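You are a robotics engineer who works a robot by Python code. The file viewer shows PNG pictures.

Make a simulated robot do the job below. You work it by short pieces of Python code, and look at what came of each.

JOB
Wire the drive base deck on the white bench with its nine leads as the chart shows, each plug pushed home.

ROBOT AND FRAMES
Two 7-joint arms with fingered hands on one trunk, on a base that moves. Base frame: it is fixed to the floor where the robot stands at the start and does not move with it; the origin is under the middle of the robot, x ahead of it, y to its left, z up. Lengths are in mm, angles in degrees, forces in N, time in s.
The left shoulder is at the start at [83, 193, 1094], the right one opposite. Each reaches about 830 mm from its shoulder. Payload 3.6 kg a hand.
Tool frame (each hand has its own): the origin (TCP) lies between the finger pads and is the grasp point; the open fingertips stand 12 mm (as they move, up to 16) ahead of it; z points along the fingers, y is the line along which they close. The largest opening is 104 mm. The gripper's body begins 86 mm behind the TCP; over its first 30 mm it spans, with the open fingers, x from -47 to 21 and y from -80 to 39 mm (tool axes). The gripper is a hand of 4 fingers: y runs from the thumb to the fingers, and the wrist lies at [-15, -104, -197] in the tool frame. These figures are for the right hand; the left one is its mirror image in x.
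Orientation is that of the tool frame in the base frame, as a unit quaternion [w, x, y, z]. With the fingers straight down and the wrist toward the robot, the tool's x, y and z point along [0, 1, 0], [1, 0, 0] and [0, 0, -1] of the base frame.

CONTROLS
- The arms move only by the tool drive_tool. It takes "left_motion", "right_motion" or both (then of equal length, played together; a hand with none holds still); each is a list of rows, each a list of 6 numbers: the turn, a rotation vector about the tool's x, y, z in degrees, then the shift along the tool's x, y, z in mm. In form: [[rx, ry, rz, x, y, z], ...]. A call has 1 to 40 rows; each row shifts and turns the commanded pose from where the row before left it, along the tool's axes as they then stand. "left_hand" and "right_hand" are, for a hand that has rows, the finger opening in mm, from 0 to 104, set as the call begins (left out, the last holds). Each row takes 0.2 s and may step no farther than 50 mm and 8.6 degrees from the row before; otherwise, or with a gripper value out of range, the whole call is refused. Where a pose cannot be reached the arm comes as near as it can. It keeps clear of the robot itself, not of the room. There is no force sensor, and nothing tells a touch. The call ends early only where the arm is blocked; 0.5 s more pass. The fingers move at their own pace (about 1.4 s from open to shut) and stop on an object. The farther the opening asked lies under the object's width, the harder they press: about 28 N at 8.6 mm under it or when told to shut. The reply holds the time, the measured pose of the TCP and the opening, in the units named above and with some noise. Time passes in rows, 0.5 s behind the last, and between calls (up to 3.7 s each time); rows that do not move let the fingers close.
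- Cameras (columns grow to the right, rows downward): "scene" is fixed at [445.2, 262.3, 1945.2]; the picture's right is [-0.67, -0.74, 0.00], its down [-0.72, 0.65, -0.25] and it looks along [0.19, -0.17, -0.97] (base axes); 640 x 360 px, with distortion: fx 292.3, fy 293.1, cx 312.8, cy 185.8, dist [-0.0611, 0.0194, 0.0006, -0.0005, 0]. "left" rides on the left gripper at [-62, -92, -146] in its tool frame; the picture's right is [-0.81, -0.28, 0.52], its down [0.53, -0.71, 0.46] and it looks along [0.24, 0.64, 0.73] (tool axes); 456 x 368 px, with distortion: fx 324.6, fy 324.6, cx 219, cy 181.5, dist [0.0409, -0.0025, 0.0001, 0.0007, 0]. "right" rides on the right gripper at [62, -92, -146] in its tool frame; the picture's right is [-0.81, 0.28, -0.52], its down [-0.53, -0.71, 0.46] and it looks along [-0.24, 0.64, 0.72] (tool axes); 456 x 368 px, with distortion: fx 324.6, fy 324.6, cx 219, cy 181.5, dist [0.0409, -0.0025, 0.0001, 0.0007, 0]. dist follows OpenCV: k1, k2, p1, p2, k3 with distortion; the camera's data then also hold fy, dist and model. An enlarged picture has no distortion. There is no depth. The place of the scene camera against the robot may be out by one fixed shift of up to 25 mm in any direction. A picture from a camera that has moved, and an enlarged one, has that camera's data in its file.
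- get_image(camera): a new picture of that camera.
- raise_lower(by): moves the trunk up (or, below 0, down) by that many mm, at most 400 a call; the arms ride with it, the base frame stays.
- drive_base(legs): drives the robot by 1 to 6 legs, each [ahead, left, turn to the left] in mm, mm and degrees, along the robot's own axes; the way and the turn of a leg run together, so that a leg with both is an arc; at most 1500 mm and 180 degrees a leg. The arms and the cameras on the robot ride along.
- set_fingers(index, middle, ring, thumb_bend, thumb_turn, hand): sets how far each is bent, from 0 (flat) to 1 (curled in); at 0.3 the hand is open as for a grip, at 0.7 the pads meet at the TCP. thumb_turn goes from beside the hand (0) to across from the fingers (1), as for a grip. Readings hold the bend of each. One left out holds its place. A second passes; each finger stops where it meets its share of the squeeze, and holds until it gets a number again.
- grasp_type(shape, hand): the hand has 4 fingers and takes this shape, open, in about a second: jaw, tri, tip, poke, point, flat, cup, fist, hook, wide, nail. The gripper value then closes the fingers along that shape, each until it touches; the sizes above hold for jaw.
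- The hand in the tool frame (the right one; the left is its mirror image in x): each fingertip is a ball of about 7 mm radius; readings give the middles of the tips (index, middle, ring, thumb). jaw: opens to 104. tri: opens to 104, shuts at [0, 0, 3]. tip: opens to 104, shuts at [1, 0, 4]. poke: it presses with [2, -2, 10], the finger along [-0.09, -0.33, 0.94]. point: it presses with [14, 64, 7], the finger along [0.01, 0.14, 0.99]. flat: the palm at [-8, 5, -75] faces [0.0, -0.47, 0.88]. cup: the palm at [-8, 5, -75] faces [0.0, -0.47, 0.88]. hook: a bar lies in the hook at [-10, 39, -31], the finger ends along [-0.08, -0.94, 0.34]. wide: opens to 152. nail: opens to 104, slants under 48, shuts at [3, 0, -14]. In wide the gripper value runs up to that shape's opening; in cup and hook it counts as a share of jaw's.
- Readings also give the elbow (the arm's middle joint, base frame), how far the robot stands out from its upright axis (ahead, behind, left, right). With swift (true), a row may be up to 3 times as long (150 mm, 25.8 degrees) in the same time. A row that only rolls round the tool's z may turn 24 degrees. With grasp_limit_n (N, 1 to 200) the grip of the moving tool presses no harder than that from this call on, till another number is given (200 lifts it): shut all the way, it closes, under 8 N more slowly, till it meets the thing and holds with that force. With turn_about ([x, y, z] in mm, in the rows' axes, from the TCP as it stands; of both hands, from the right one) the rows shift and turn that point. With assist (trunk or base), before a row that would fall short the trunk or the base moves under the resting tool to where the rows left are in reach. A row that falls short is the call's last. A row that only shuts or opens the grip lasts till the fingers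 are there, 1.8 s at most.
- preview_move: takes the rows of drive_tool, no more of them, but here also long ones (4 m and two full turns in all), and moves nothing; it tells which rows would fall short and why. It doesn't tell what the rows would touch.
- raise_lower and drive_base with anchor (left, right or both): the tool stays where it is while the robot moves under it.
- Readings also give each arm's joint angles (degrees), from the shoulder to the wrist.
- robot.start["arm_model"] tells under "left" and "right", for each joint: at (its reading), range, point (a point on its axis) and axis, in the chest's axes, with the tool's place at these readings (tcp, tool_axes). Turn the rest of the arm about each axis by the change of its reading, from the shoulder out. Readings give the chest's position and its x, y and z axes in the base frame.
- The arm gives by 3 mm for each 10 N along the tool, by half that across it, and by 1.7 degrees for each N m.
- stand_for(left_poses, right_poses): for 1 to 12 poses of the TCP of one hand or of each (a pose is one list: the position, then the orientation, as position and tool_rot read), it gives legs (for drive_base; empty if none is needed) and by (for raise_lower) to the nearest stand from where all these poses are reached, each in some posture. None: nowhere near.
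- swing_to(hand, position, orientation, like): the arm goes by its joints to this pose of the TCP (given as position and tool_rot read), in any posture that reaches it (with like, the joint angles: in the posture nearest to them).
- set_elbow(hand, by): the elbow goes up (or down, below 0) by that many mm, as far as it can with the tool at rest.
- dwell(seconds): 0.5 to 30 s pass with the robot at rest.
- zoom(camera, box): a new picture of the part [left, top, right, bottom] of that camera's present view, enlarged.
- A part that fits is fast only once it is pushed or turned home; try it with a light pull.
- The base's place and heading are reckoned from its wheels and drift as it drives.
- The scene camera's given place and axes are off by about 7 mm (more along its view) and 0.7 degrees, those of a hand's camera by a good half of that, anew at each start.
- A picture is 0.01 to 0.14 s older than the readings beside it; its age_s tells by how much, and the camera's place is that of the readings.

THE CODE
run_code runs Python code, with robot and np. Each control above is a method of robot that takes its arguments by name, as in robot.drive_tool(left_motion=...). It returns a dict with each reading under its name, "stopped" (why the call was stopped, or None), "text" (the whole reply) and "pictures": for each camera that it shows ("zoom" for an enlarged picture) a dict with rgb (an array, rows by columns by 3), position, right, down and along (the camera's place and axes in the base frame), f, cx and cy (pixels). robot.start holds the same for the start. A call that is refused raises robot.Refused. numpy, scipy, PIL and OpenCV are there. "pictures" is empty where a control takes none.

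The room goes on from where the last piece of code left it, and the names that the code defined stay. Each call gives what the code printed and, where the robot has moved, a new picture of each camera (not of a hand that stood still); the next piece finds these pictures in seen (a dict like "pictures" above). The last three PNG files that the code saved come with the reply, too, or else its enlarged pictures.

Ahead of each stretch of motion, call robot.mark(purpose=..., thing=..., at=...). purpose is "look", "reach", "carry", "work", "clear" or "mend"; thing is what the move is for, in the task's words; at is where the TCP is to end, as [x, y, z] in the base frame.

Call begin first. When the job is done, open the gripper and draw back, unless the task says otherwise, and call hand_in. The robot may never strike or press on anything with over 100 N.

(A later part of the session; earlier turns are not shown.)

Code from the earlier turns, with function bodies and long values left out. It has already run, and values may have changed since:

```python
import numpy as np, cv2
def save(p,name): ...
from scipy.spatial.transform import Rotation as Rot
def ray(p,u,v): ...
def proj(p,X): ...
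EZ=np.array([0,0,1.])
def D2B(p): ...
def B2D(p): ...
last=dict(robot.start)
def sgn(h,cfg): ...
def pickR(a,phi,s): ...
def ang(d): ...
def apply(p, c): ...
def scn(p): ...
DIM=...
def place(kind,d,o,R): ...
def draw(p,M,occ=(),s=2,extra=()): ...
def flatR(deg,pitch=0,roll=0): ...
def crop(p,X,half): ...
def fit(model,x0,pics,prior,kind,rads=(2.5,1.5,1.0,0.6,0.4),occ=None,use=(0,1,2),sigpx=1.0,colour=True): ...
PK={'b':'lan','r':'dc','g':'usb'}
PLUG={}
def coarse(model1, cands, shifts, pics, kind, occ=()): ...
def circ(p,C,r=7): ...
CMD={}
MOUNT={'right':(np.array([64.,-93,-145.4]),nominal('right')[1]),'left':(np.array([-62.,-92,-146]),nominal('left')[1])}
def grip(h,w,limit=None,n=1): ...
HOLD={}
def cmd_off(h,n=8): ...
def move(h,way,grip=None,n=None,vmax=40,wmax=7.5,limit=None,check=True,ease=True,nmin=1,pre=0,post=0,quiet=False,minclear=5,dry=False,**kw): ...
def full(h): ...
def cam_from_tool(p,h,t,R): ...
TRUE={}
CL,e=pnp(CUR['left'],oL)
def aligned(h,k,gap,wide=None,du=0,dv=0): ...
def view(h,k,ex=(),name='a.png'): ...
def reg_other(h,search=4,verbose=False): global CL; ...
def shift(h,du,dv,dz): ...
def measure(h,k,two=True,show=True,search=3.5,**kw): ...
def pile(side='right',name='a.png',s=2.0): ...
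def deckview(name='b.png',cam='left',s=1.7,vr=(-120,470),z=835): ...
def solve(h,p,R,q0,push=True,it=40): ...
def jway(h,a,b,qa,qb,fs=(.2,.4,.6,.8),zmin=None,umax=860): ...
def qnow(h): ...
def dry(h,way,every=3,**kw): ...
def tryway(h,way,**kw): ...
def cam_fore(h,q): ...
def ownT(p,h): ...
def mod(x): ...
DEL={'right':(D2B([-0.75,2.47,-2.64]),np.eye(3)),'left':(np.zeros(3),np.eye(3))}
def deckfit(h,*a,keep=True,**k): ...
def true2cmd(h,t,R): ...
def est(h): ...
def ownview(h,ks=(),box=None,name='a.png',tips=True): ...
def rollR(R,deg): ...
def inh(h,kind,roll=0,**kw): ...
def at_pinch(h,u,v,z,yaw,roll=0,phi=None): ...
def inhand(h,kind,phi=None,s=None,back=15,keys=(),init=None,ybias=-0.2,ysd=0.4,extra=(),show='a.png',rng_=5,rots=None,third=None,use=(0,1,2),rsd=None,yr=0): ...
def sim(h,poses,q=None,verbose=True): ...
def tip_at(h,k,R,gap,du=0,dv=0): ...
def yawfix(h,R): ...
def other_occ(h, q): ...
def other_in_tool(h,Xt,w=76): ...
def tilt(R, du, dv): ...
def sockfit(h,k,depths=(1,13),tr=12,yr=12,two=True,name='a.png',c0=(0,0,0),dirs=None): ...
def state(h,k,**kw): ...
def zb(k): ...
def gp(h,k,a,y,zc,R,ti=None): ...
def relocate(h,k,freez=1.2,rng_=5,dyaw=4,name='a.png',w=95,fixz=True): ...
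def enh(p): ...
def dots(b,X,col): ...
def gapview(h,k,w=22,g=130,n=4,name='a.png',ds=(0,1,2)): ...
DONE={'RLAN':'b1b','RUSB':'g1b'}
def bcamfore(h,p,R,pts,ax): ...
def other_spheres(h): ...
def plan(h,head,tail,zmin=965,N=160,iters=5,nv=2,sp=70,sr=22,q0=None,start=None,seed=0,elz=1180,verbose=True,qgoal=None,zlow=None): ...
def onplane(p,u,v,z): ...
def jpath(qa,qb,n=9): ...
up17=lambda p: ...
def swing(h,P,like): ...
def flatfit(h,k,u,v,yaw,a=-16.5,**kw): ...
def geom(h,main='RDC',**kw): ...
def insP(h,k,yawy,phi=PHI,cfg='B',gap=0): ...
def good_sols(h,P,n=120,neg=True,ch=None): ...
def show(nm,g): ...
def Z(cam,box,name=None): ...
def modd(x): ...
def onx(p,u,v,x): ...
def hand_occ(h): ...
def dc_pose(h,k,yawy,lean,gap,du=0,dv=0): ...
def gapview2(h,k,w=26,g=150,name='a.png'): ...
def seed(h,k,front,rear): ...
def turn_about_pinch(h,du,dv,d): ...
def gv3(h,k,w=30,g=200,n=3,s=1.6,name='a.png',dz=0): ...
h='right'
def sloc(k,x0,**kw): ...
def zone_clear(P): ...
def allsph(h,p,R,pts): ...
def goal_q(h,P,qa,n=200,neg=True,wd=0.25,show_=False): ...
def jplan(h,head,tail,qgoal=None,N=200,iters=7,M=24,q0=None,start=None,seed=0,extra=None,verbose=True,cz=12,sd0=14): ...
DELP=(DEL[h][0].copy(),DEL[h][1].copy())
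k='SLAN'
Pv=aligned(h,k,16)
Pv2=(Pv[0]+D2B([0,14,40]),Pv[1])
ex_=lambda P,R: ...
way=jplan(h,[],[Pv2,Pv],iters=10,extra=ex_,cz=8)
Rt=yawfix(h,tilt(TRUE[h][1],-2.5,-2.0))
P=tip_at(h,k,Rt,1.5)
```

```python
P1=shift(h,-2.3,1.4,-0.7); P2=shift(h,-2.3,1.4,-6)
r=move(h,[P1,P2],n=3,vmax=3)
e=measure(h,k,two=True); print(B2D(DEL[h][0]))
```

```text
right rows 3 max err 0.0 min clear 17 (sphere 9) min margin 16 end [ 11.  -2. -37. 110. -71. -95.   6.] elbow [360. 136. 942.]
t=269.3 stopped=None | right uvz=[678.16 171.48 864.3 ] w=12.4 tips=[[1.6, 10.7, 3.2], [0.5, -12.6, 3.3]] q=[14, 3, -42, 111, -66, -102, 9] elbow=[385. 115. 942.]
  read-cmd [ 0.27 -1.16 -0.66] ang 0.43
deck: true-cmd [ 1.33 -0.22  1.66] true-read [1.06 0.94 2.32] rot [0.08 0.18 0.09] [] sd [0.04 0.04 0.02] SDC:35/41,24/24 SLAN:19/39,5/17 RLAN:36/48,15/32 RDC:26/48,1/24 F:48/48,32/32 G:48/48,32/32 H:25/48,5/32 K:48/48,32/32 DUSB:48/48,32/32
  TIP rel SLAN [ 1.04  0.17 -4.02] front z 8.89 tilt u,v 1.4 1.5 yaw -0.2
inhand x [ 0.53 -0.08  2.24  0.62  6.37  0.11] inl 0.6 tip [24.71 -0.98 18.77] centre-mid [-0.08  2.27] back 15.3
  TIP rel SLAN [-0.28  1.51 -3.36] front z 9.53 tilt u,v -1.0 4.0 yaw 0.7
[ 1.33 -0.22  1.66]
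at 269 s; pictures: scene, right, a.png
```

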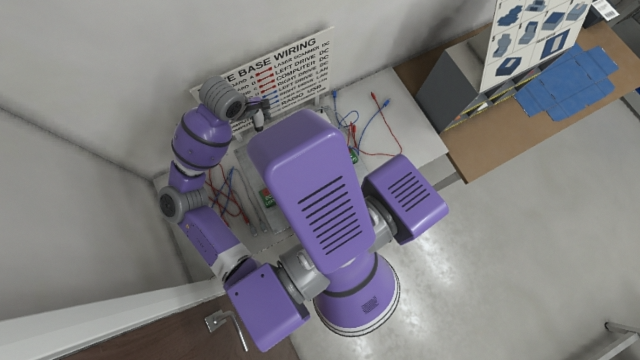

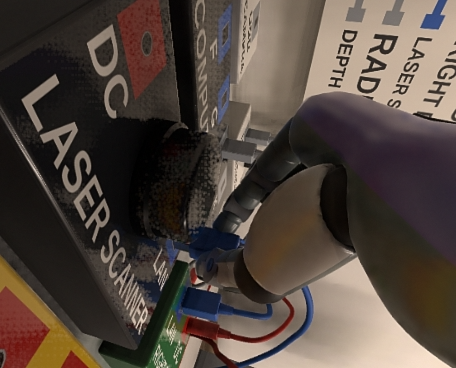

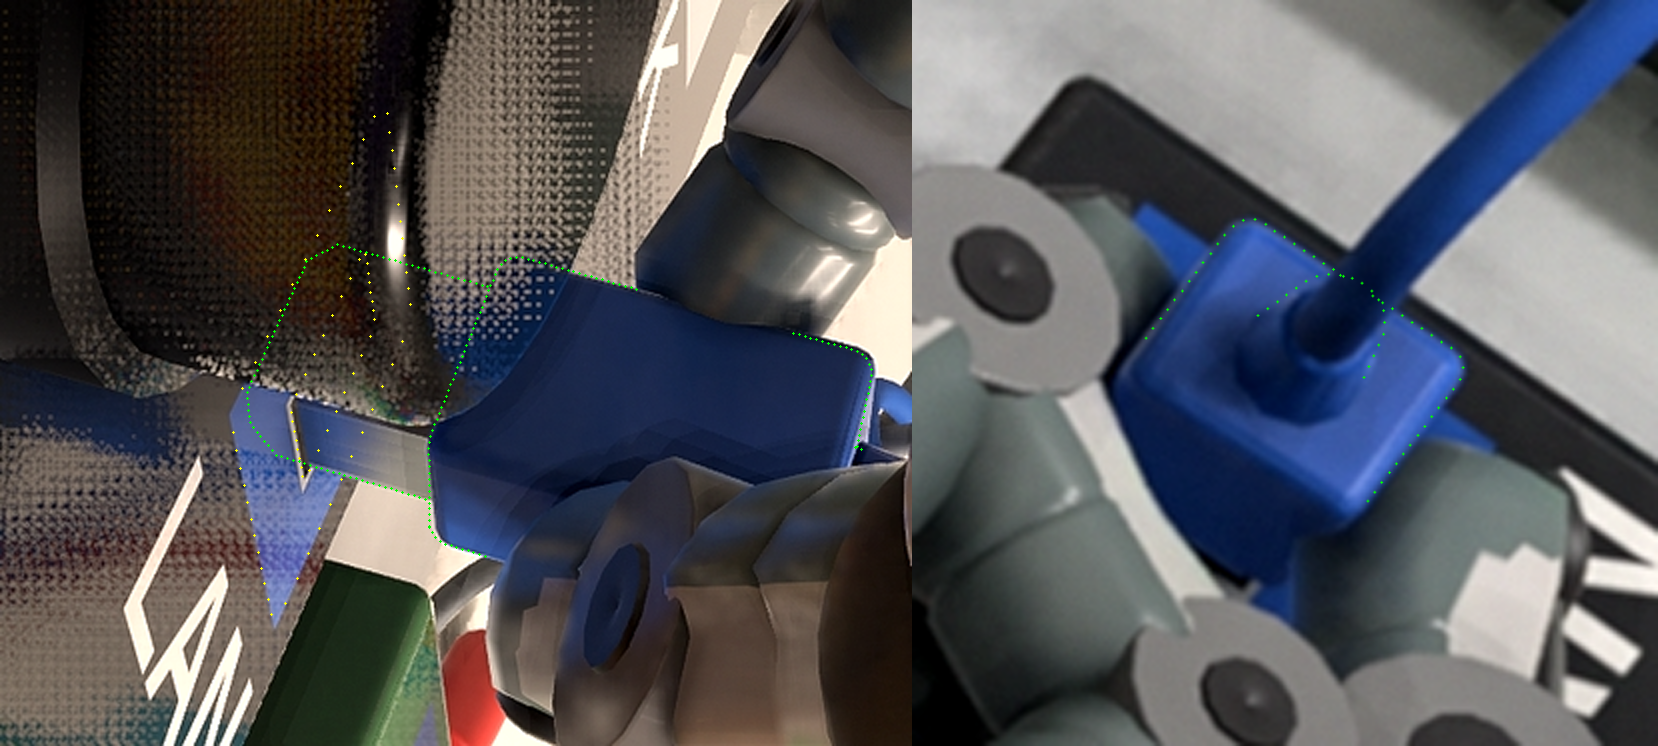

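```python
def loadz(h): return B2D(cmd_off(h).mean(0))
r=move(h,[shift(h,-0.3,0.4,-10)],n=3,vmax=4)
print(loadz(h)); gv3(h,k,w=34,g=130,s=2.0,dz=8)
```

```text
right rows 3 max err 0.0 min clear 7 (sphere 9) min margin 17 end [ 11.  -1. -37. 109. -70. -95.   9.] elbow [361. 133. 942.]
t=270.4 stopped=None | right uvz=[678.14 173.95 858.  ] w=11.5 tips=[[0.4, 11.7, 4.0], [-1.0, -12.7, 1.7]] q=[14, 3, -42, 109, -67, -101, 11] elbow=[382. 116. 939.]
  read-cmd [0.56 0.91 3.04] ang 0.60
[-0.5  -0.97 -3.44]
at 270 s; pictures: scene, right, a.png
```

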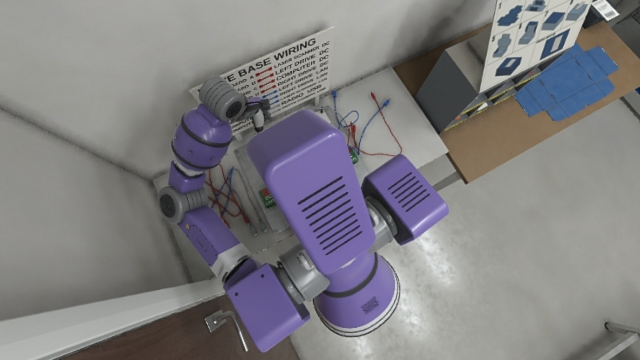

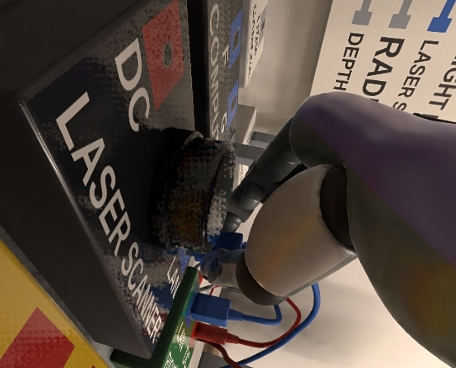

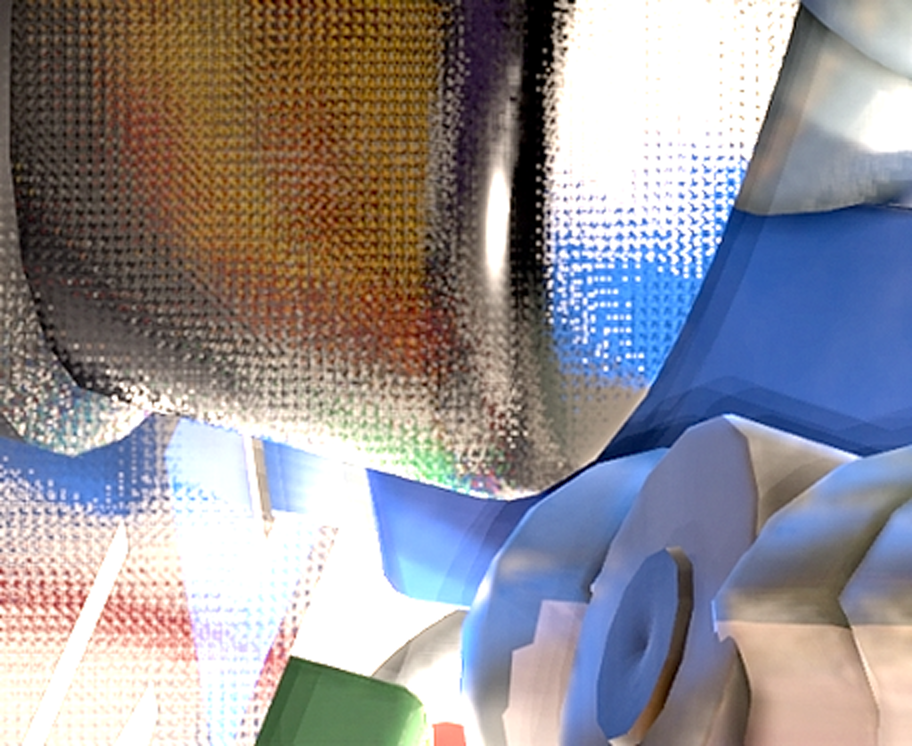

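```python
state(h,k)
```

```text
deck: true-cmd [2.87 1.31 4.16] true-read [2.31 0.39 1.12] rot [-0.02  0.04  0.03] [] sd [0.04 0.04 0.02] SDC:36/47,24/24 SLAN:22/37,9/11 RLAN:36/48,15/32 RDC:26/48,2/24 F:48/48,32/32 G:48/48,32/32 H:21/48,10/32 K:4/48,0/32 DUSB:48/48,32/32
  TIP rel SLAN [  1.15   3.4  -10.86] front z 2.03 tilt u,v -0.6 3.9 yaw 0.6
in SLAN: off -0.2 -0.2 depth 8.06 (of 12.9) tilt -6.6 -2.6 yaw -1.2 inl 0.54 tips in plug axes [-14.23  12.2   -2.74 -14.13 -12.35  -2.8 ]
at 270 s; pictures: a.png
```

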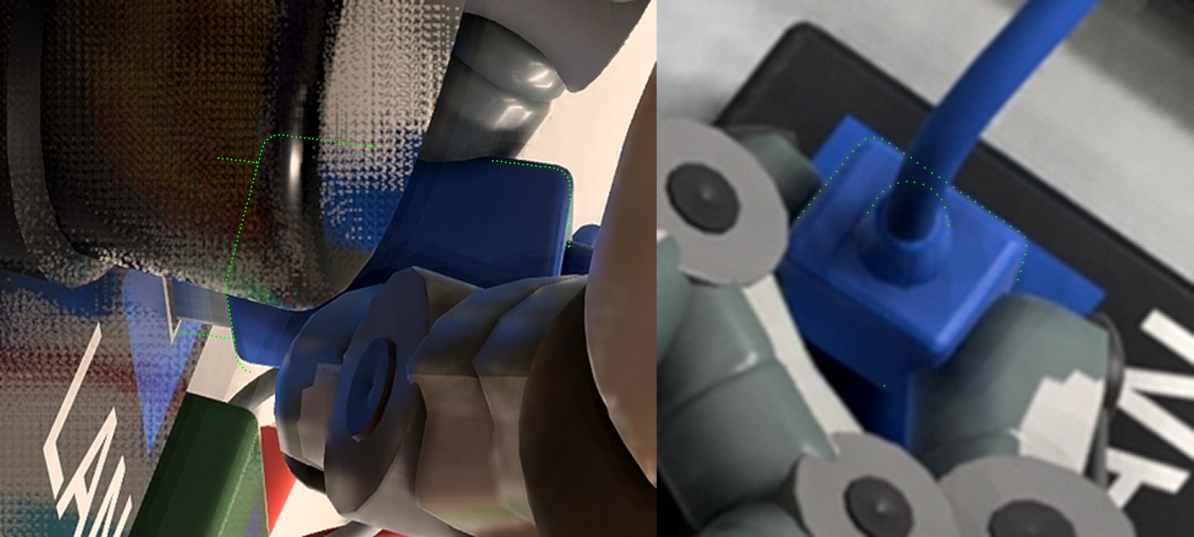

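```python
r=move(h,[shift(h,-2.8,-1.6,-0.5),shift(h,-3,-1.8,-4.5)],n=3,vmax=3,minclear=0)
print(loadz(h)); state(h,k,depths=(8,13.5))
```

```text
right rows 3 max err 0.0 min clear 3 (sphere 9) min margin 17 end [ 10.  -1. -37. 108. -70. -95.   9.] elbow [358. 130. 942.]
t=271.5 stopped=None | right uvz=[675.34 172.41 853.3 ] w=11.7 tips=[[0.7, 13.0, 4.9], [-0.2, -13.0, 1.8]] q=[14, 3, -42, 108, -67, -100, 12] elbow=[380. 112. 937.]
  read-cmd [0.75 1.17 2.84] ang 0.48
[-0.62 -1.23 -3.03]
deck: true-cmd [2.99 2.03 4.26] true-read [2.23 0.86 1.42] rot [0.1  0.08 0.07] [] sd [0.02 0.03 0.01] B:22/22,6/7 SDC:35/44,24/24 SLAN:15/36,3/7 RLAN:28/40,16/32 RDC:26/48,1/24 F:48/48,32/32 G:48/48,32/32 H:16/48,7/32 K:9/48,4/32 DUSB:48/48,32/32
  TIP rel SLAN [ -4.1   -1.77 -12.37] front z 0.45 tilt u,v -6.8 -2.8 yaw -1.2
in SLAN: off 0.0 -0.1 depth 12.17 (of 12.9) tilt 0.8 -0.3 yaw -0.9 inl 0.67 tips in plug axes [-11.32  12.67  -1.66 -14.49 -13.32  -2.69]
at 271 s; pictures: scene, right, a.png
```

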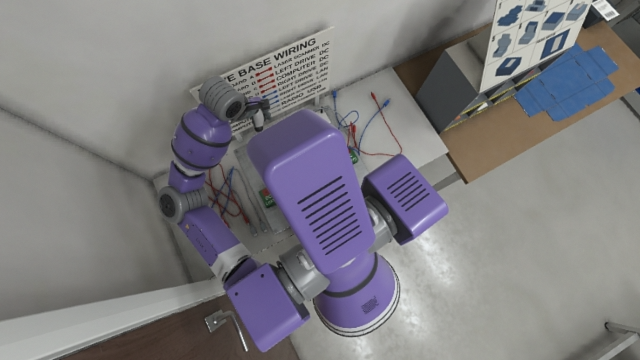

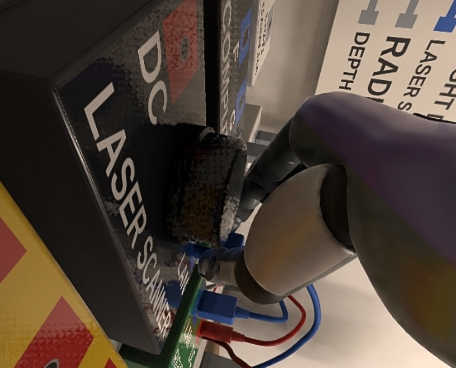

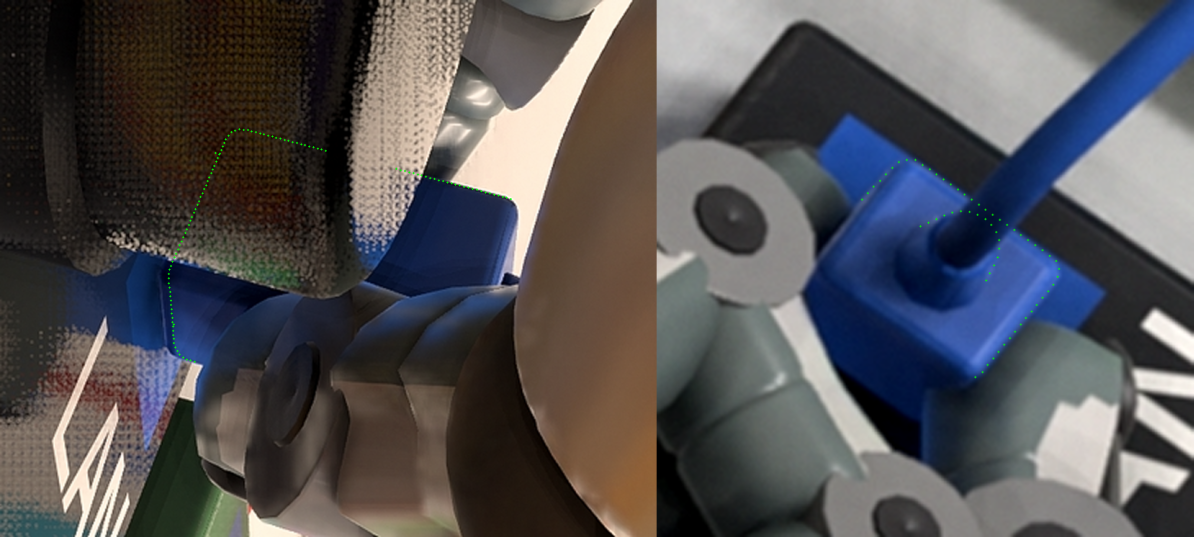

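```python
r=move(h,[shift(h,0,-0.3,-1.5)],n=1,minclear=0)
print(loadz(h)); gv3(h,k,w=24,g=90,s=2.0,dz=2,n=4)
```

```text
right rows 1 max err 0.0 min clear 1 (sphere 9) min margin 17 end [ 12.   2. -40. 108. -68. -98.  11.] elbow [368. 120. 940.]
t=271.9 stopped=None | right uvz=[675.44 172.43 853.1 ] w=11.8 tips=[[-0.3, 13.7, 4.2], [-0.2, -13.0, 1.8]] q=[14, 3, -42, 108, -67, -100, 12] elbow=[380. 112. 937.]
  read-cmd [0.85 1.5  4.14] ang 0.42
[-0.9  -1.71 -4.43]
at 272 s; pictures: scene, a.png
```

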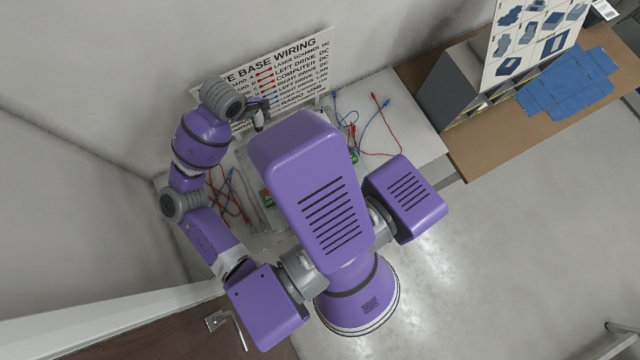

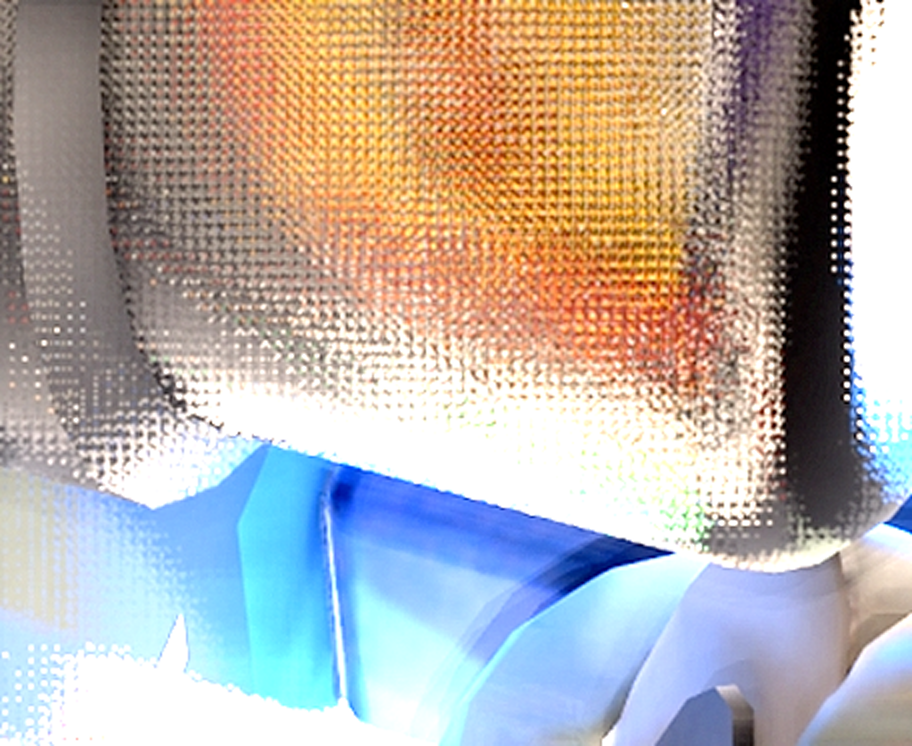

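```python
r=move(h,[shift(h,0.8,1.5,9.5)],n=3,minclear=0)
print(loadz(h)); gv3(h,k,w=24,g=130,s=2.0,dz=2,n=4)
```

```text
right rows 3 max err 0.0 min clear 4 (sphere 9) min margin 17 end [ 10.  -1. -37. 110. -71. -95.   8.] elbow [359. 133. 942.]
t=273.0 stopped=None | right uvz=[674.66 172.24 855.1 ] w=11.8 tips=[[1.4, 12.9, 3.6], [2.9, -11.6, 3.0]] q=[14, 3, -42, 109, -67, -101, 10] elbow=[379. 113. 938.]
  read-cmd [-0.72 -0.2  -3.36] ang 0.09
[ 0.22 -0.2   3.03]
at 273 s; pictures: scene, right, a.png
```

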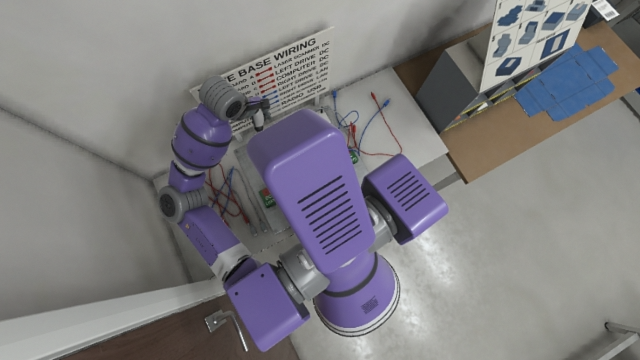

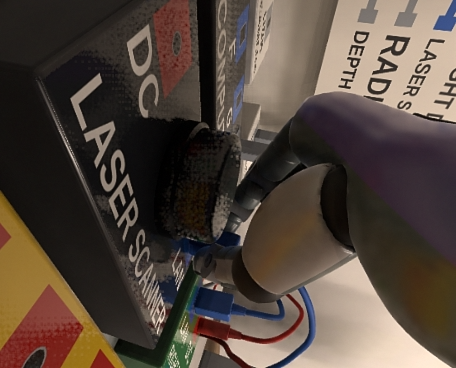

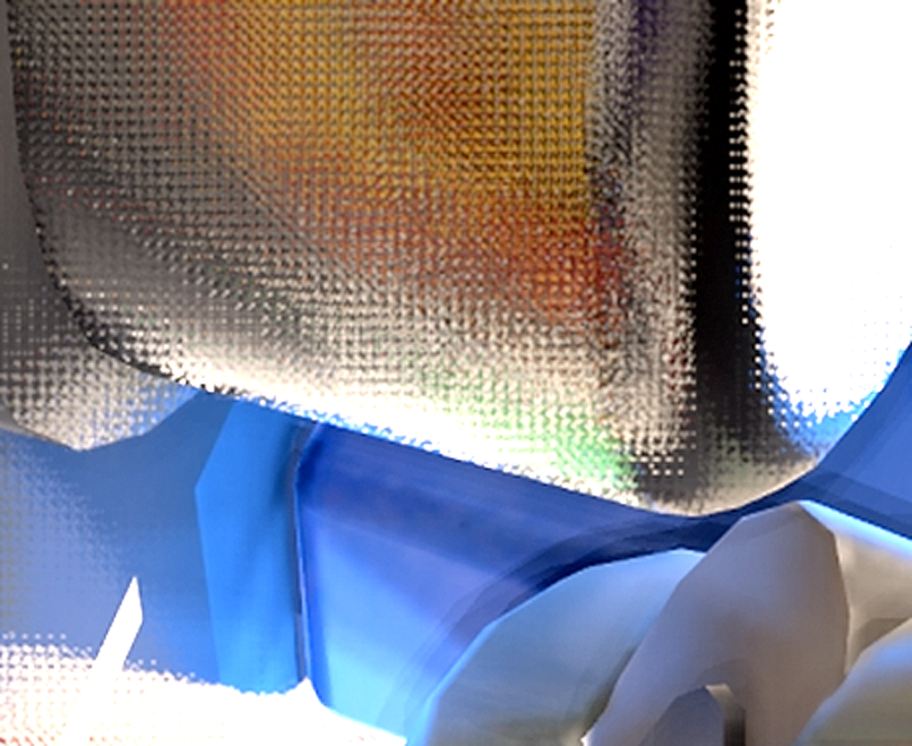

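```python
robot.mark(purpose='clear',thing='blue lead plug in LASER SCANNER LAN',at=list(map(float,shift(h,0,20,60)[0])))
r=move(h,[shift(h,0,0,-3.5)],n=1,minclear=0,quiet=True)
r=grip(h,27); HOLD[h]=None; DONE['SLAN']='b2a'
T=pile('right',name='a.png')
save(cv2.resize(full('left')['rgb'],None,fx=2,fy=2,interpolation=cv2.INTER_CUBIC),'b.png')
```

```text
right rows 1 max err 0.0 min clear 7 (sphere 9) min margin 17 end [ 12.   1. -40. 109. -68. -98.  10.] elbow [369. 122. 941.]
t=273.7 stopped=None
  read-cmd [0.53 0.94 1.04] ang 0.16
t=275.2 stopped=None | right uvz=[676.28 172.75 856.3 ] w=27.5 tips=[[1.1, 21.2, 3.8], [0.6, -22.6, 2.8]] q=[14, 3, -42, 109, -67, -101, 11] elbow=[382. 113. 941.]
at 275 s; pictures: scene, right, a.png, b.png
```

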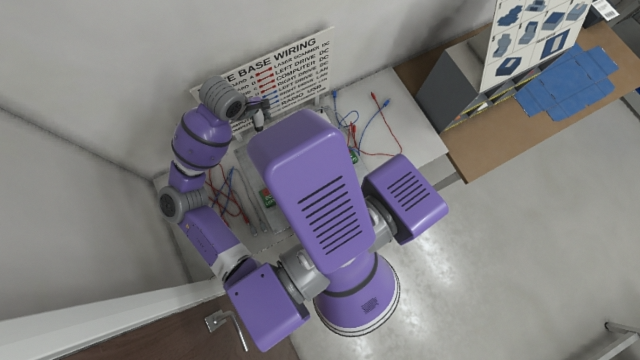

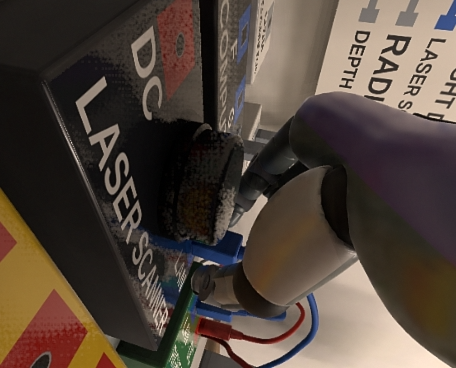

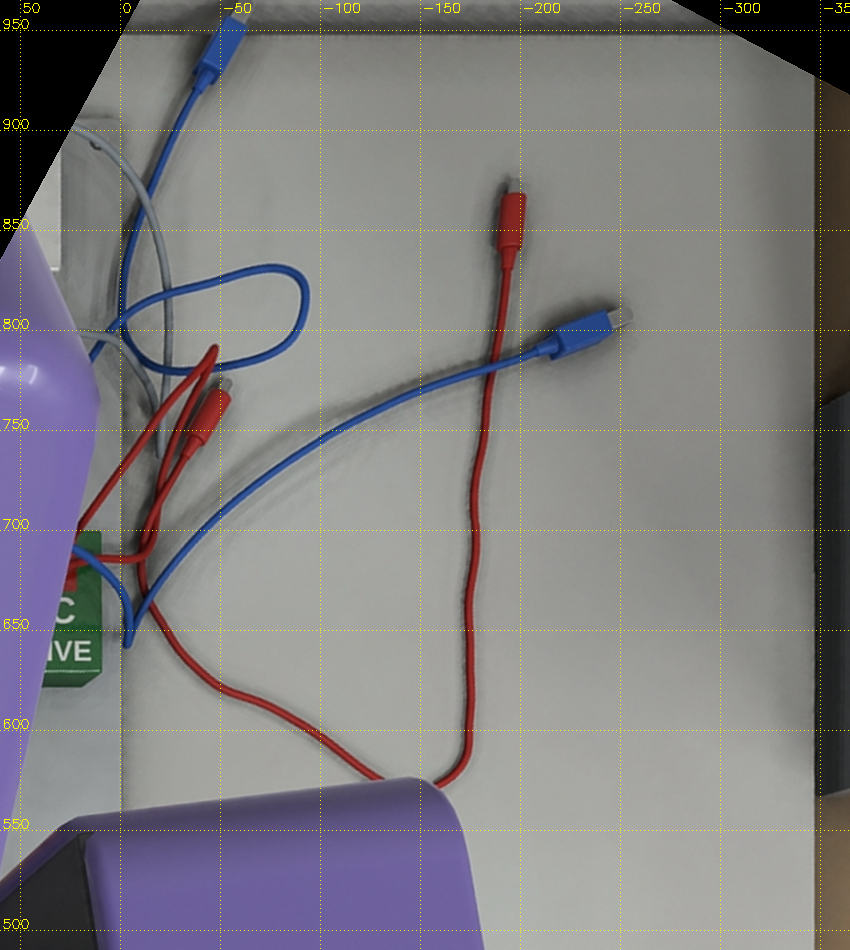

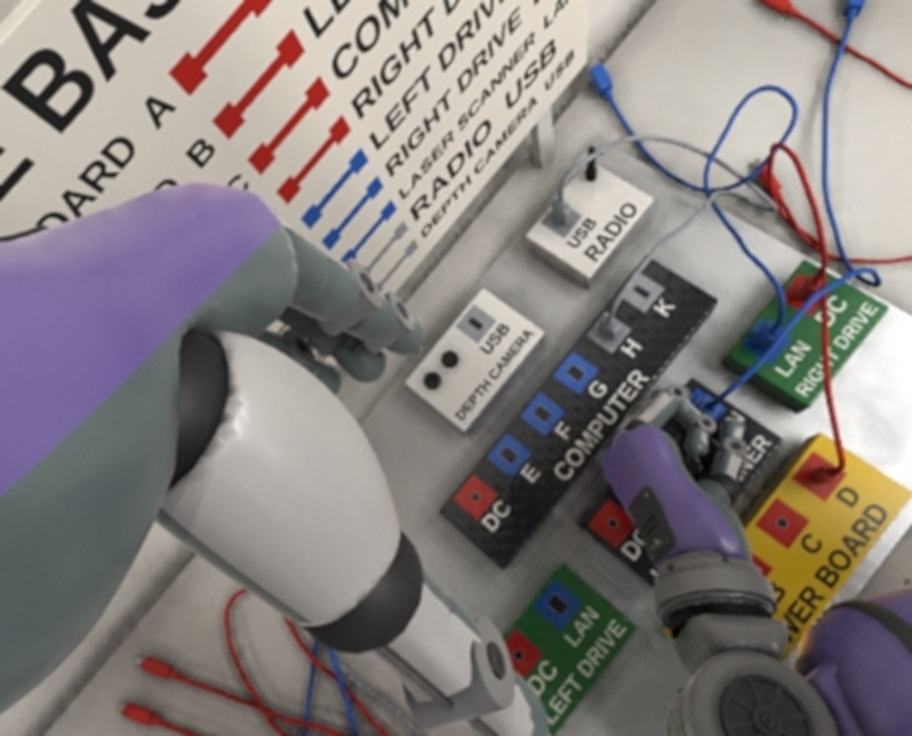

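```python
def avgZ(cam,box,n=3):
    zs=[Z(cam,box) for i in range(n)]; p=dict(zs[0]); p['rgb']=np.mean([z['rgb'] for z in zs],0).astype(np.uint8); return p
def spic(X,w=30):
    ps=scn(full('scene')); u,v=proj(ps,X); return scn(avgZ('scene',[u-w,v-w*.56,u+w,v+w*.56]))
def opic(o,X,w=38):
    pl=apply(full(o),CL); u,v=proj(pl,X); return apply(avgZ(o,[u-w,v-w*.8,u+w,v+w*.8]),CL)
def poseR(yaw,pitch,roll): return flatR(yaw)@Rot.from_euler('yx',[0,roll],degrees=True).as_matrix() if pitch==0 else flatR(yaw)@Rot.from_euler('y',pitch,degrees=True).as_matrix()@Rot.from_euler('x',roll,degrees=True).as_matrix()
def fit6(k,x0,pics,rolls=(0,90),rng_=7,dyaw=8,name='a.png',zsd=1.5,psd=3,rsd=5):
    kind=PK[k[0]]; d=DIM[kind]; g=np.arange(-rng_,rng_+.1,0.6); sh=np.array([D2B([a,b,0]) for a in g for b in g]); res=[]; rows=[]
    for ro in rolls:
        z=zb(k)+(abs(np.cos(np.radians(ro)))*d['T']+abs(np.sin(np.radians(ro)))*d['W'])/2
        s,c,dd=coarse(lambda y:place(kind,d,D2B([x0[0],x0[1],z]),poseR(y,0,ro)),x0[2]+np.arange(-dyaw,dyaw+.1,2.),sh,pics,kind); dd=B2D(dd)
        x1=np.array([x0[0]+dd[0],x0[1]+dd[1],z,c,0,ro]); mod=lambda x:[place(kind,d,D2B(x[:3]),poseR(*x[3:]))]
        x,inf=fit(mod,x1,pics,lambda x:(x-x1)/np.array([2,2,zsd,3,psd,rsd]),kind,rads=(1.0,.7,.55)); print(k,'roll',ro,x,'score %.2f'%(s/len(pics)),inf['inl']); res.append(x)
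        rows.append(np.hstack([cv2.resize(draw(crop(p,D2B(x[:3])-ang(x[3])*10,32),mod(x),s=4),(400,400)) for p in pics]))
    save(np.vstack(rows),name); return res
X=D2B([800,-232,806])
res=fit6('b2b',[805,-243,-69],[spic(X),opic('left',X)])
```

```text
b2b roll 0 [ 802.92 -239.28  806.43  -64.94    0.72    1.97] score 0.33 0.3
b2b roll 90 [ 799.82 -238.45  808.11  -68.94    1.54   90.31] score 0.55 0.75
at 275 s; pictures: a.png
```

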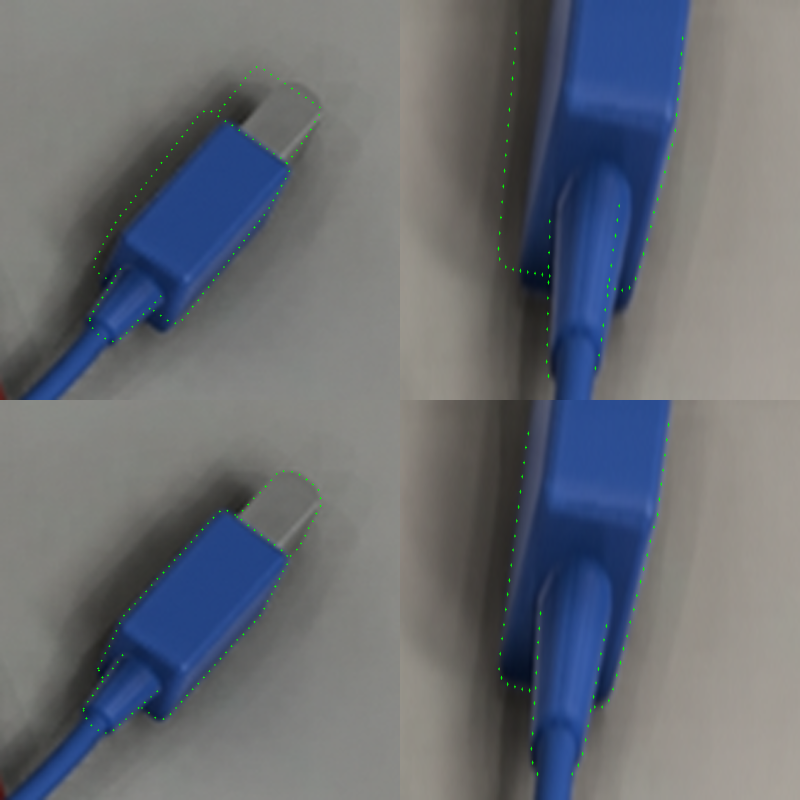

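```python
PLUG['b2b']=np.array([799.8,-238.45,808.1,-68.94]); print(last['right_fingertips'])
for cfg in 'BA':
  for phi in (42,48,55):
    s=sgn(h,cfg); Rp=pickR(ang(-69),phi,s); Pg=gp(h,'b2b',-15.5,0,9,Rp); show('pick %s %d'%(cfg,phi),good_sols(h,Pg))
    Pi=insP(h,'G',90 if cfg=='B' else -90,phi,cfg); show('   ins',good_sols(h,Pi)); print('      cam',B2D(Pi[0]+Pi[1]@MOUNT[h][0]))
# cords in 3D
def tri(p1,q1,p2,q2):
    a=ray(p1,*q1); b=ray(p2,*q2); a=a/np.linalg.norm(a); b=b/np.linalg.norm(b); A=np.c_[a,-b]; t=np.linalg.lstsq(A,np.array(p2['position'])-p1['position'],rcond=None)[0]
    X1=p1['position']+a*t[0]; X2=p2['position']+b*t[1]; return B2D((X1+X2)/2),np.linalg.norm(X1-X2)
save(cv2.resize(full('right')['rgb'],None,fx=2.5,fy=2.5,interpolation=cv2.INTER_CUBIC),'a.png')
p=avgZ('left',[320,80,456,250]); save(cv2.resize(p['rgb'],None,fx=2.2,fy=2.2,interpolation=cv2.INTER_CUBIC),'b.png')
```

```text
[[1.1, 21.2, 3.8], [-7.7, -4.0, -49.3], [-24.9, -7.0, -56.0], [0.6, -22.6, 2.8]]
   pick B 42 [  82.   42. -115.   49.   62.  -88. -153.] m19 cl15 el[ 624.  -51. 1131.]
      ins [ 10.  15.  -1. 119.  45. -63. -92.] m25 cl29 el[375.  32. 951.]
      cam [625.63 109.38 922.9 ]
   pick B 48 [ 63.   1.  65.  50. -96. -73. 151.] m21 cl22 el[ 613.  109. 1037.]
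      ins [   7.    3.    7.  119.   44.  -65. -108.] m25 cl22 el[350.  90. 943.]
      cam [619.24 109.38 907.12]
   pick B 55 [ 60.   6.  53.  49. -79. -82. 143.] m29 cl29 el[ 608.   85. 1033.]
      ins [   2.   12.    0.  119.   48.  -49. -108.] m25 cl13 el[334.  43. 953.]
      cam [613.92 109.38 887.98]
   pick A 42 [  5.  31.  21.  90.  13. -32. -37.] m54 cl35 el[368. -60. 993.]
      ins [ 14.  -7. -26. 107. -61. -90. 127.] m16 cl6 el[381. 162. 944.]
      cam [ 720.01  295.38 1007.88]
   pick A 48 [  4.  37.  19.  90.  22. -34. -35.] m54 cl40 el[ 372.  -85. 1011.]
      ins --
      cam [ 704.22  295.38 1001.5 ]
   pick A 55 [  7.  36.  23.  88.  34. -41. -45.] m56 cl44 el[ 383.  -80. 1007.]
      ins --
      cam [686.77 295.38 992.01]
at 275 s; pictures: a.png, b.png
```

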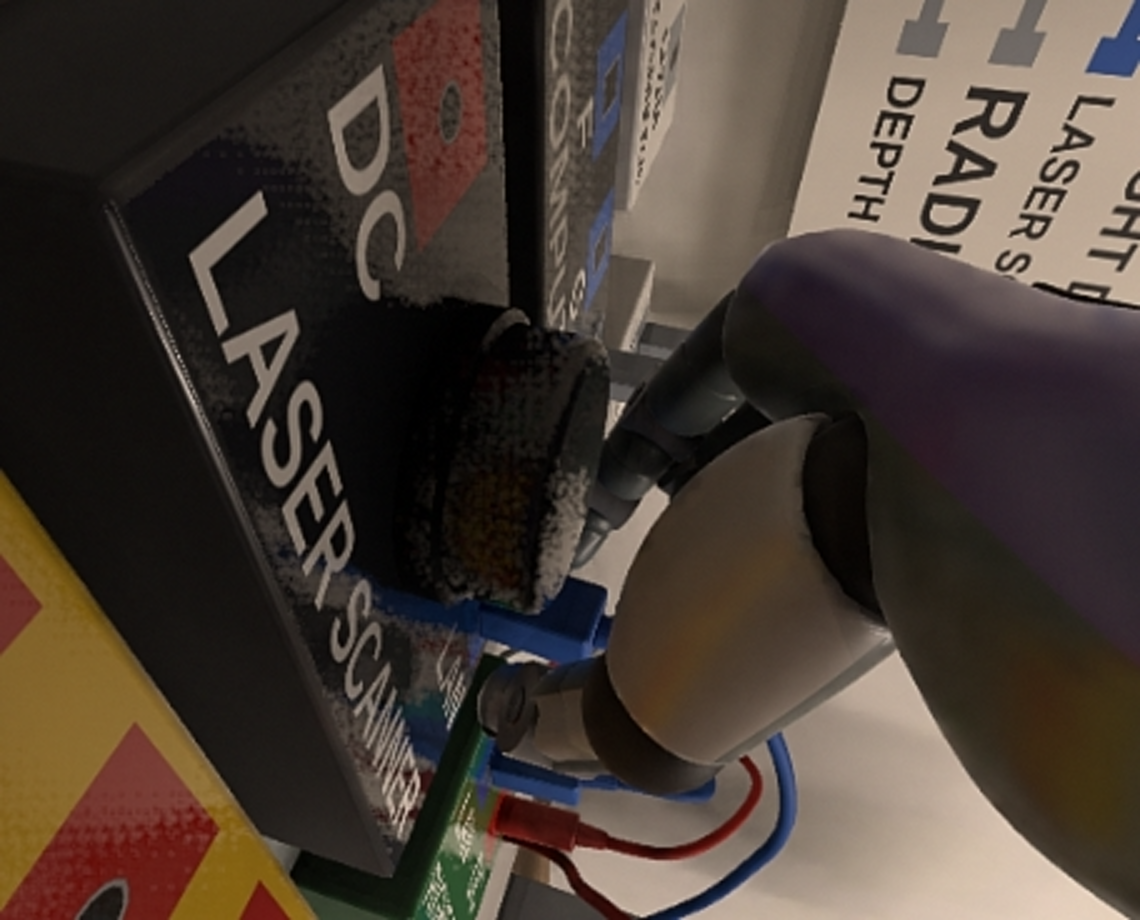

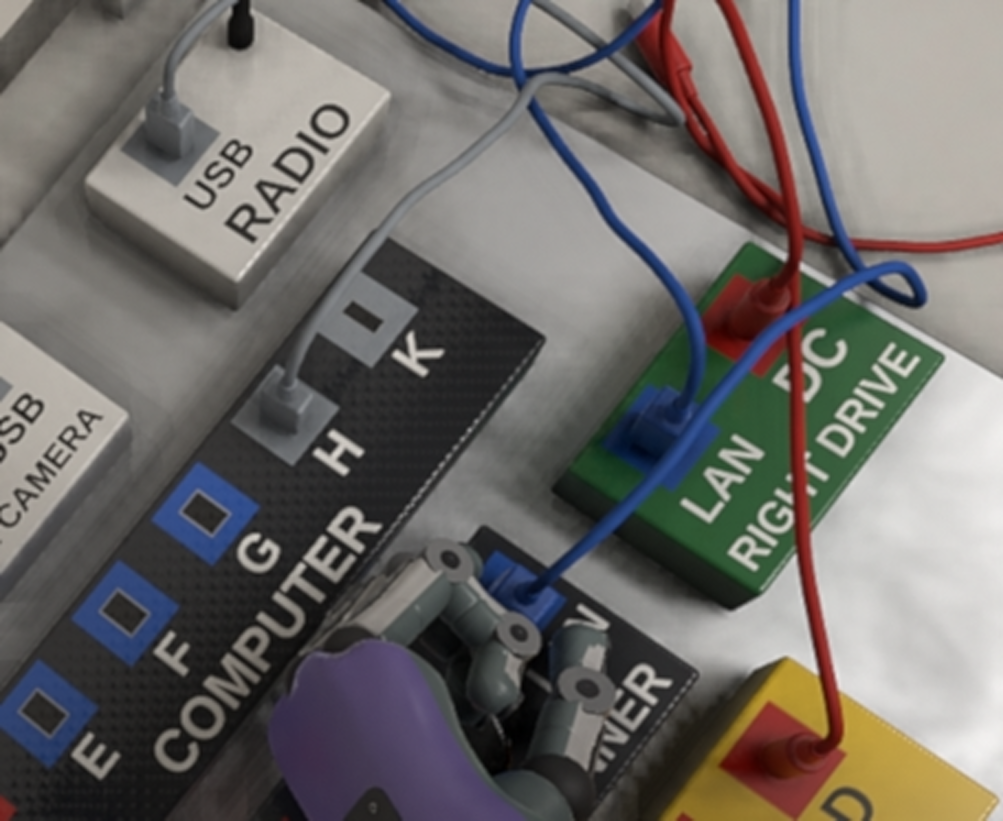

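```python
k='b2b'; DEL[h]=(D2B([1,1,0]),DEL[h][1])
ZONES=[([570,-60,0],[890,120,935]),([570,100,0],[625,175,935]),([755,100,0],[800,175,925]),([660,100,0],[700,180,935])]
Rp=pickR(ang(PLUG[k][3]),47,1); Pg=gp(h,k,-15.5,0,9,Rp); Ph=(Pg[0]+EZ*22,Pg[1]); Ph2=(Pg[0]+EZ*60,Pg[1])
t0,R0=CMD[h]; P1=(t0-R0[:,2]*26+EZ*14,R0)
way=jplan(h,[P1],[Ph2,Ph],iters=10,cz=8); dry(h,way,every=2)
```

```text
cost 37.7 pen(marg,sing,clear,cords,other,body,cam) [0. 0. 0. 2. 0. 0. 0.] from [  13.   -3.  -41.  111.  -72. -100.    5.] to [ 56.   2.  45.  65. -78. -86. 140.]
right rows 27 max err 0.0 min clear 23 (sphere 9) min margin 16 end [ 54.   5.  42.  56. -73. -85. 148.] elbow [ 586.   88. 1012.]
[674. 187. 870.] [ 13.  -1. -41. 110. -71. -99.   7.] 0.0 23 [371. 136. 942.]
[703. 186. 913.] [ 14.  -5. -37. 114. -75. -96.   9.] 0.0 71 [380. 155. 943.]
[751. 158. 947.] [ 19.  -3. -32. 116. -73. -92.  17.] 0.0 94 [409. 147. 943.]
[785. 124. 985.] [ 24.  -1. -26. 118. -73. -90.  25.] 0.0 93 [435. 135. 945.]
[ 810.   79. 1018.] [ 27.   2. -20. 120. -71. -88.  34.] 0.0 85 [456. 121. 948.]
[ 824.   22. 1040.] [ 29.   4. -12. 120. -69. -87.  44.] 0.0 79 [471. 104. 952.]
[ 829.  -44. 1043.] [ 31.   6.  -2. 117. -66. -86.  55.] 0.0 77 [482.  90. 956.]
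[ 824. -108. 1030.] [ 33.   7.   8. 112. -64. -86.  65.] 0.0 71 [493.  81. 960.]
[ 812. -164. 1010.] [ 36.   8.  16. 106. -64. -86.  75.] 0.0 55 [506.  77. 966.]
[ 795. -209.  986.] [ 39.   8.  24.  98. -65. -87.  86.] 0.0 56 [521.  74. 973.]
[ 779. -241.  958.] [ 43.   8.  31.  90. -66. -88.  99.] 0.0 87 [538.  73. 982.]
[ 771. -250.  923.] [ 47.   7.  36.  80. -69. -89. 114.] 0.0 79 [557.  78. 992.]
[ 787. -228.  884.] [ 53.   5.  39.  68. -73. -89. 135.] 0.0 46 [ 580.   92. 1008.]
[ 792. -222.  834.] [ 54.   5.  42.  56. -73. -85. 148.] 0.0 39 [ 586.   88. 1012.]
every row is in reach
at 275 s; pictures: scene
```

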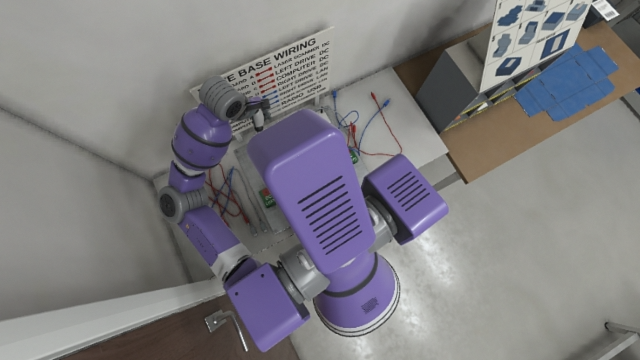

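```python
P1=(t0-R0[:,2]*32+EZ*18,R0)
way=jplan(h,[P1],[Ph2,Ph],iters=10,cz=8)
robot.mark(purpose='reach',thing='blue lead plug for COMPUTER G',at=list(map(float,Pg[0])))
r=move(h,way,grip=25)
def reloc6(h,k,roll=0,rng_=5,dyaw=4,name='a.png',w=95,fixz=True,freez=1.2,psd=1.5,rsd=2):
    tt,Rt=est(h); ref=cam_from_tool(full(h),h,tt,Rt); x=PLUG[k]; u,v=proj(ref,D2B(x[:3])-ang(x[3])*12)
    p=cam_from_tool(Z(h,[u-w/2,v-w*.4,u+w/2,v+w*.4]),h,tt,Rt); p['occ']=[V@Rt.T+tt for V in hand_occ(h)]
    kind=PK[k[0]]; d=DIM[kind]; hh=(abs(np.cos(np.radians(roll)))*d['T']+abs(np.sin(np.radians(roll)))*d['W'])/2; z=zb(k)+hh
    g=np.arange(-rng_,rng_+.1,0.5); sh=np.array([D2B([a,b,0]) for a in g for b in g]); cen=D2B([x[0],x[1],z])-13*ang(x[3])
    s,c,dd=coarse(lambda y:place(kind,d,cen+13*ang(y),poseR(y,0,roll)),x[3]+np.arange(-dyaw,dyaw+.1,2.),sh,[p],kind)
    x1=np.r_[B2D(cen+13*ang(c)+dd),c,0,roll]; mod=lambda x:[place(kind,d,D2B(x[:3]),poseR(*x[3:]))]
    x2,inf=fit(mod,x1,[p],lambda x:(x-x1)/np.array([3,3,freez,3,psd,rsd]),kind,rads=(1.0,.6,.35,.25))
    if name: save(cv2.resize(draw(p,mod(x2),extra=[(circ(p,tt+Rt@np.array(last[h+'_fingertips'][i])),(255,255,0)) for i in(0,3)]),(684,552),interpolation=cv2.INTER_AREA),name)
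    tips=(tt+np.array(last[h+'_fingertips'])[[0,3]]@Rt.T-D2B(x2[:3]))@flatR(x2[3])+[0,0,hh]
    print(k,x2,'dz %.2f +- %.2f'%(x2[2]-z,inf['sd'][2]),'score %.2f'%s,inf['inl'],'tips(a,left,up)',tips.ravel())
    if fixz: DEL[h]=(DEL[h][0]-EZ*(x2[2]-z),DEL[h][1])
    PLUG[k]=np.r_[x2[:2],z,x2[3]]; return x2
reloc6(h,k,90)
```

```text
cost 38.8 pen(marg,sing,clear,cords,other,body,cam) [0.  0.  0.  3.1 0.  0.  0. ] from [ 13.  -5. -40. 111. -74. -99.   3.] to [ 54.   4.  41.  65. -74. -88. 141.]
right rows 27 max err 0.0 min clear 23 (sphere 9) min margin 16 end [ 54.   5.  41.  56. -73. -85. 148.] elbow [ 586.   87. 1012.]
t=281.1 stopped=None | right uvz=[ 791.05 -221.5   835.8 ] w=25.3 tips=[[-0.2, 20.4, 4.0], [0.2, -19.9, 3.0]] q=[51, 9, 32, 57, -64, -91, 150] elbow=[ 573.   70. 1004.]
  read-cmd [-0.97  0.34  1.72] ang 0.34
b2b [ 801.71 -239.31  807.54  -68.92   -0.22   89.64] dz -0.61 +- 0.90 score 0.75 0.96 tips(a,left,up) [-17.78 -21.86  31.43 -18.16  18.44  32.43]
at 281 s; pictures: scene, right, a.png
```

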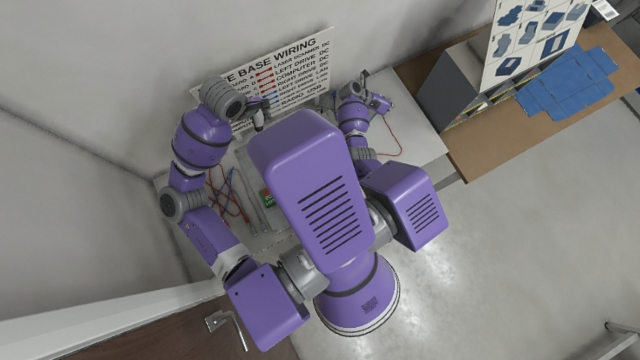

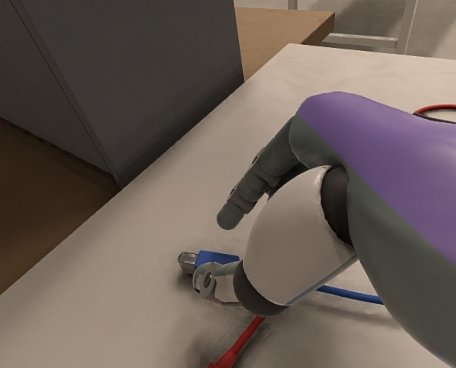

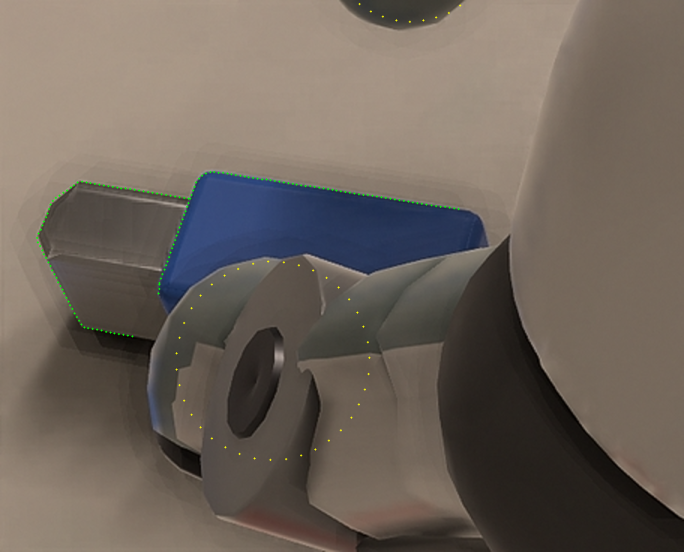

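```python
Rp=pickR(ang(PLUG[k][3]),47,1); Pg=gp(h,k,-15.5,0,8.6,Rp)
r=move(h,[Pg],n=4,grip=22)
reloc6(h,k,90,rng_=3,dyaw=2)
```

```text
right rows 4 max err 0.0 min clear 21 (sphere 9) min margin 18 end [ 53.   9.  37.  49. -69. -85. 154.] elbow [ 585.   71. 1014.]
t=282.4 stopped=None | right uvz=[ 793.43 -222.75  812.1 ] w=23.7 tips=[[0.4, 18.0, 3.7], [1.5, -19.9, 3.5]] q=[52, 10, 32, 49, -64, -87, 155] elbow=[ 579.   64. 1011.]
  read-cmd [-0.49 -0.04  1.04] ang 0.27
b2b [ 800.64 -238.24  808.61  -69.21    0.25   90.12] dz 0.46 +- 0.70 score 0.78 0.97 tips(a,left,up) [-14.58 -17.46   8.59 -14.1   20.44   9.48]
at 282 s; pictures: scene, right, a.png
```

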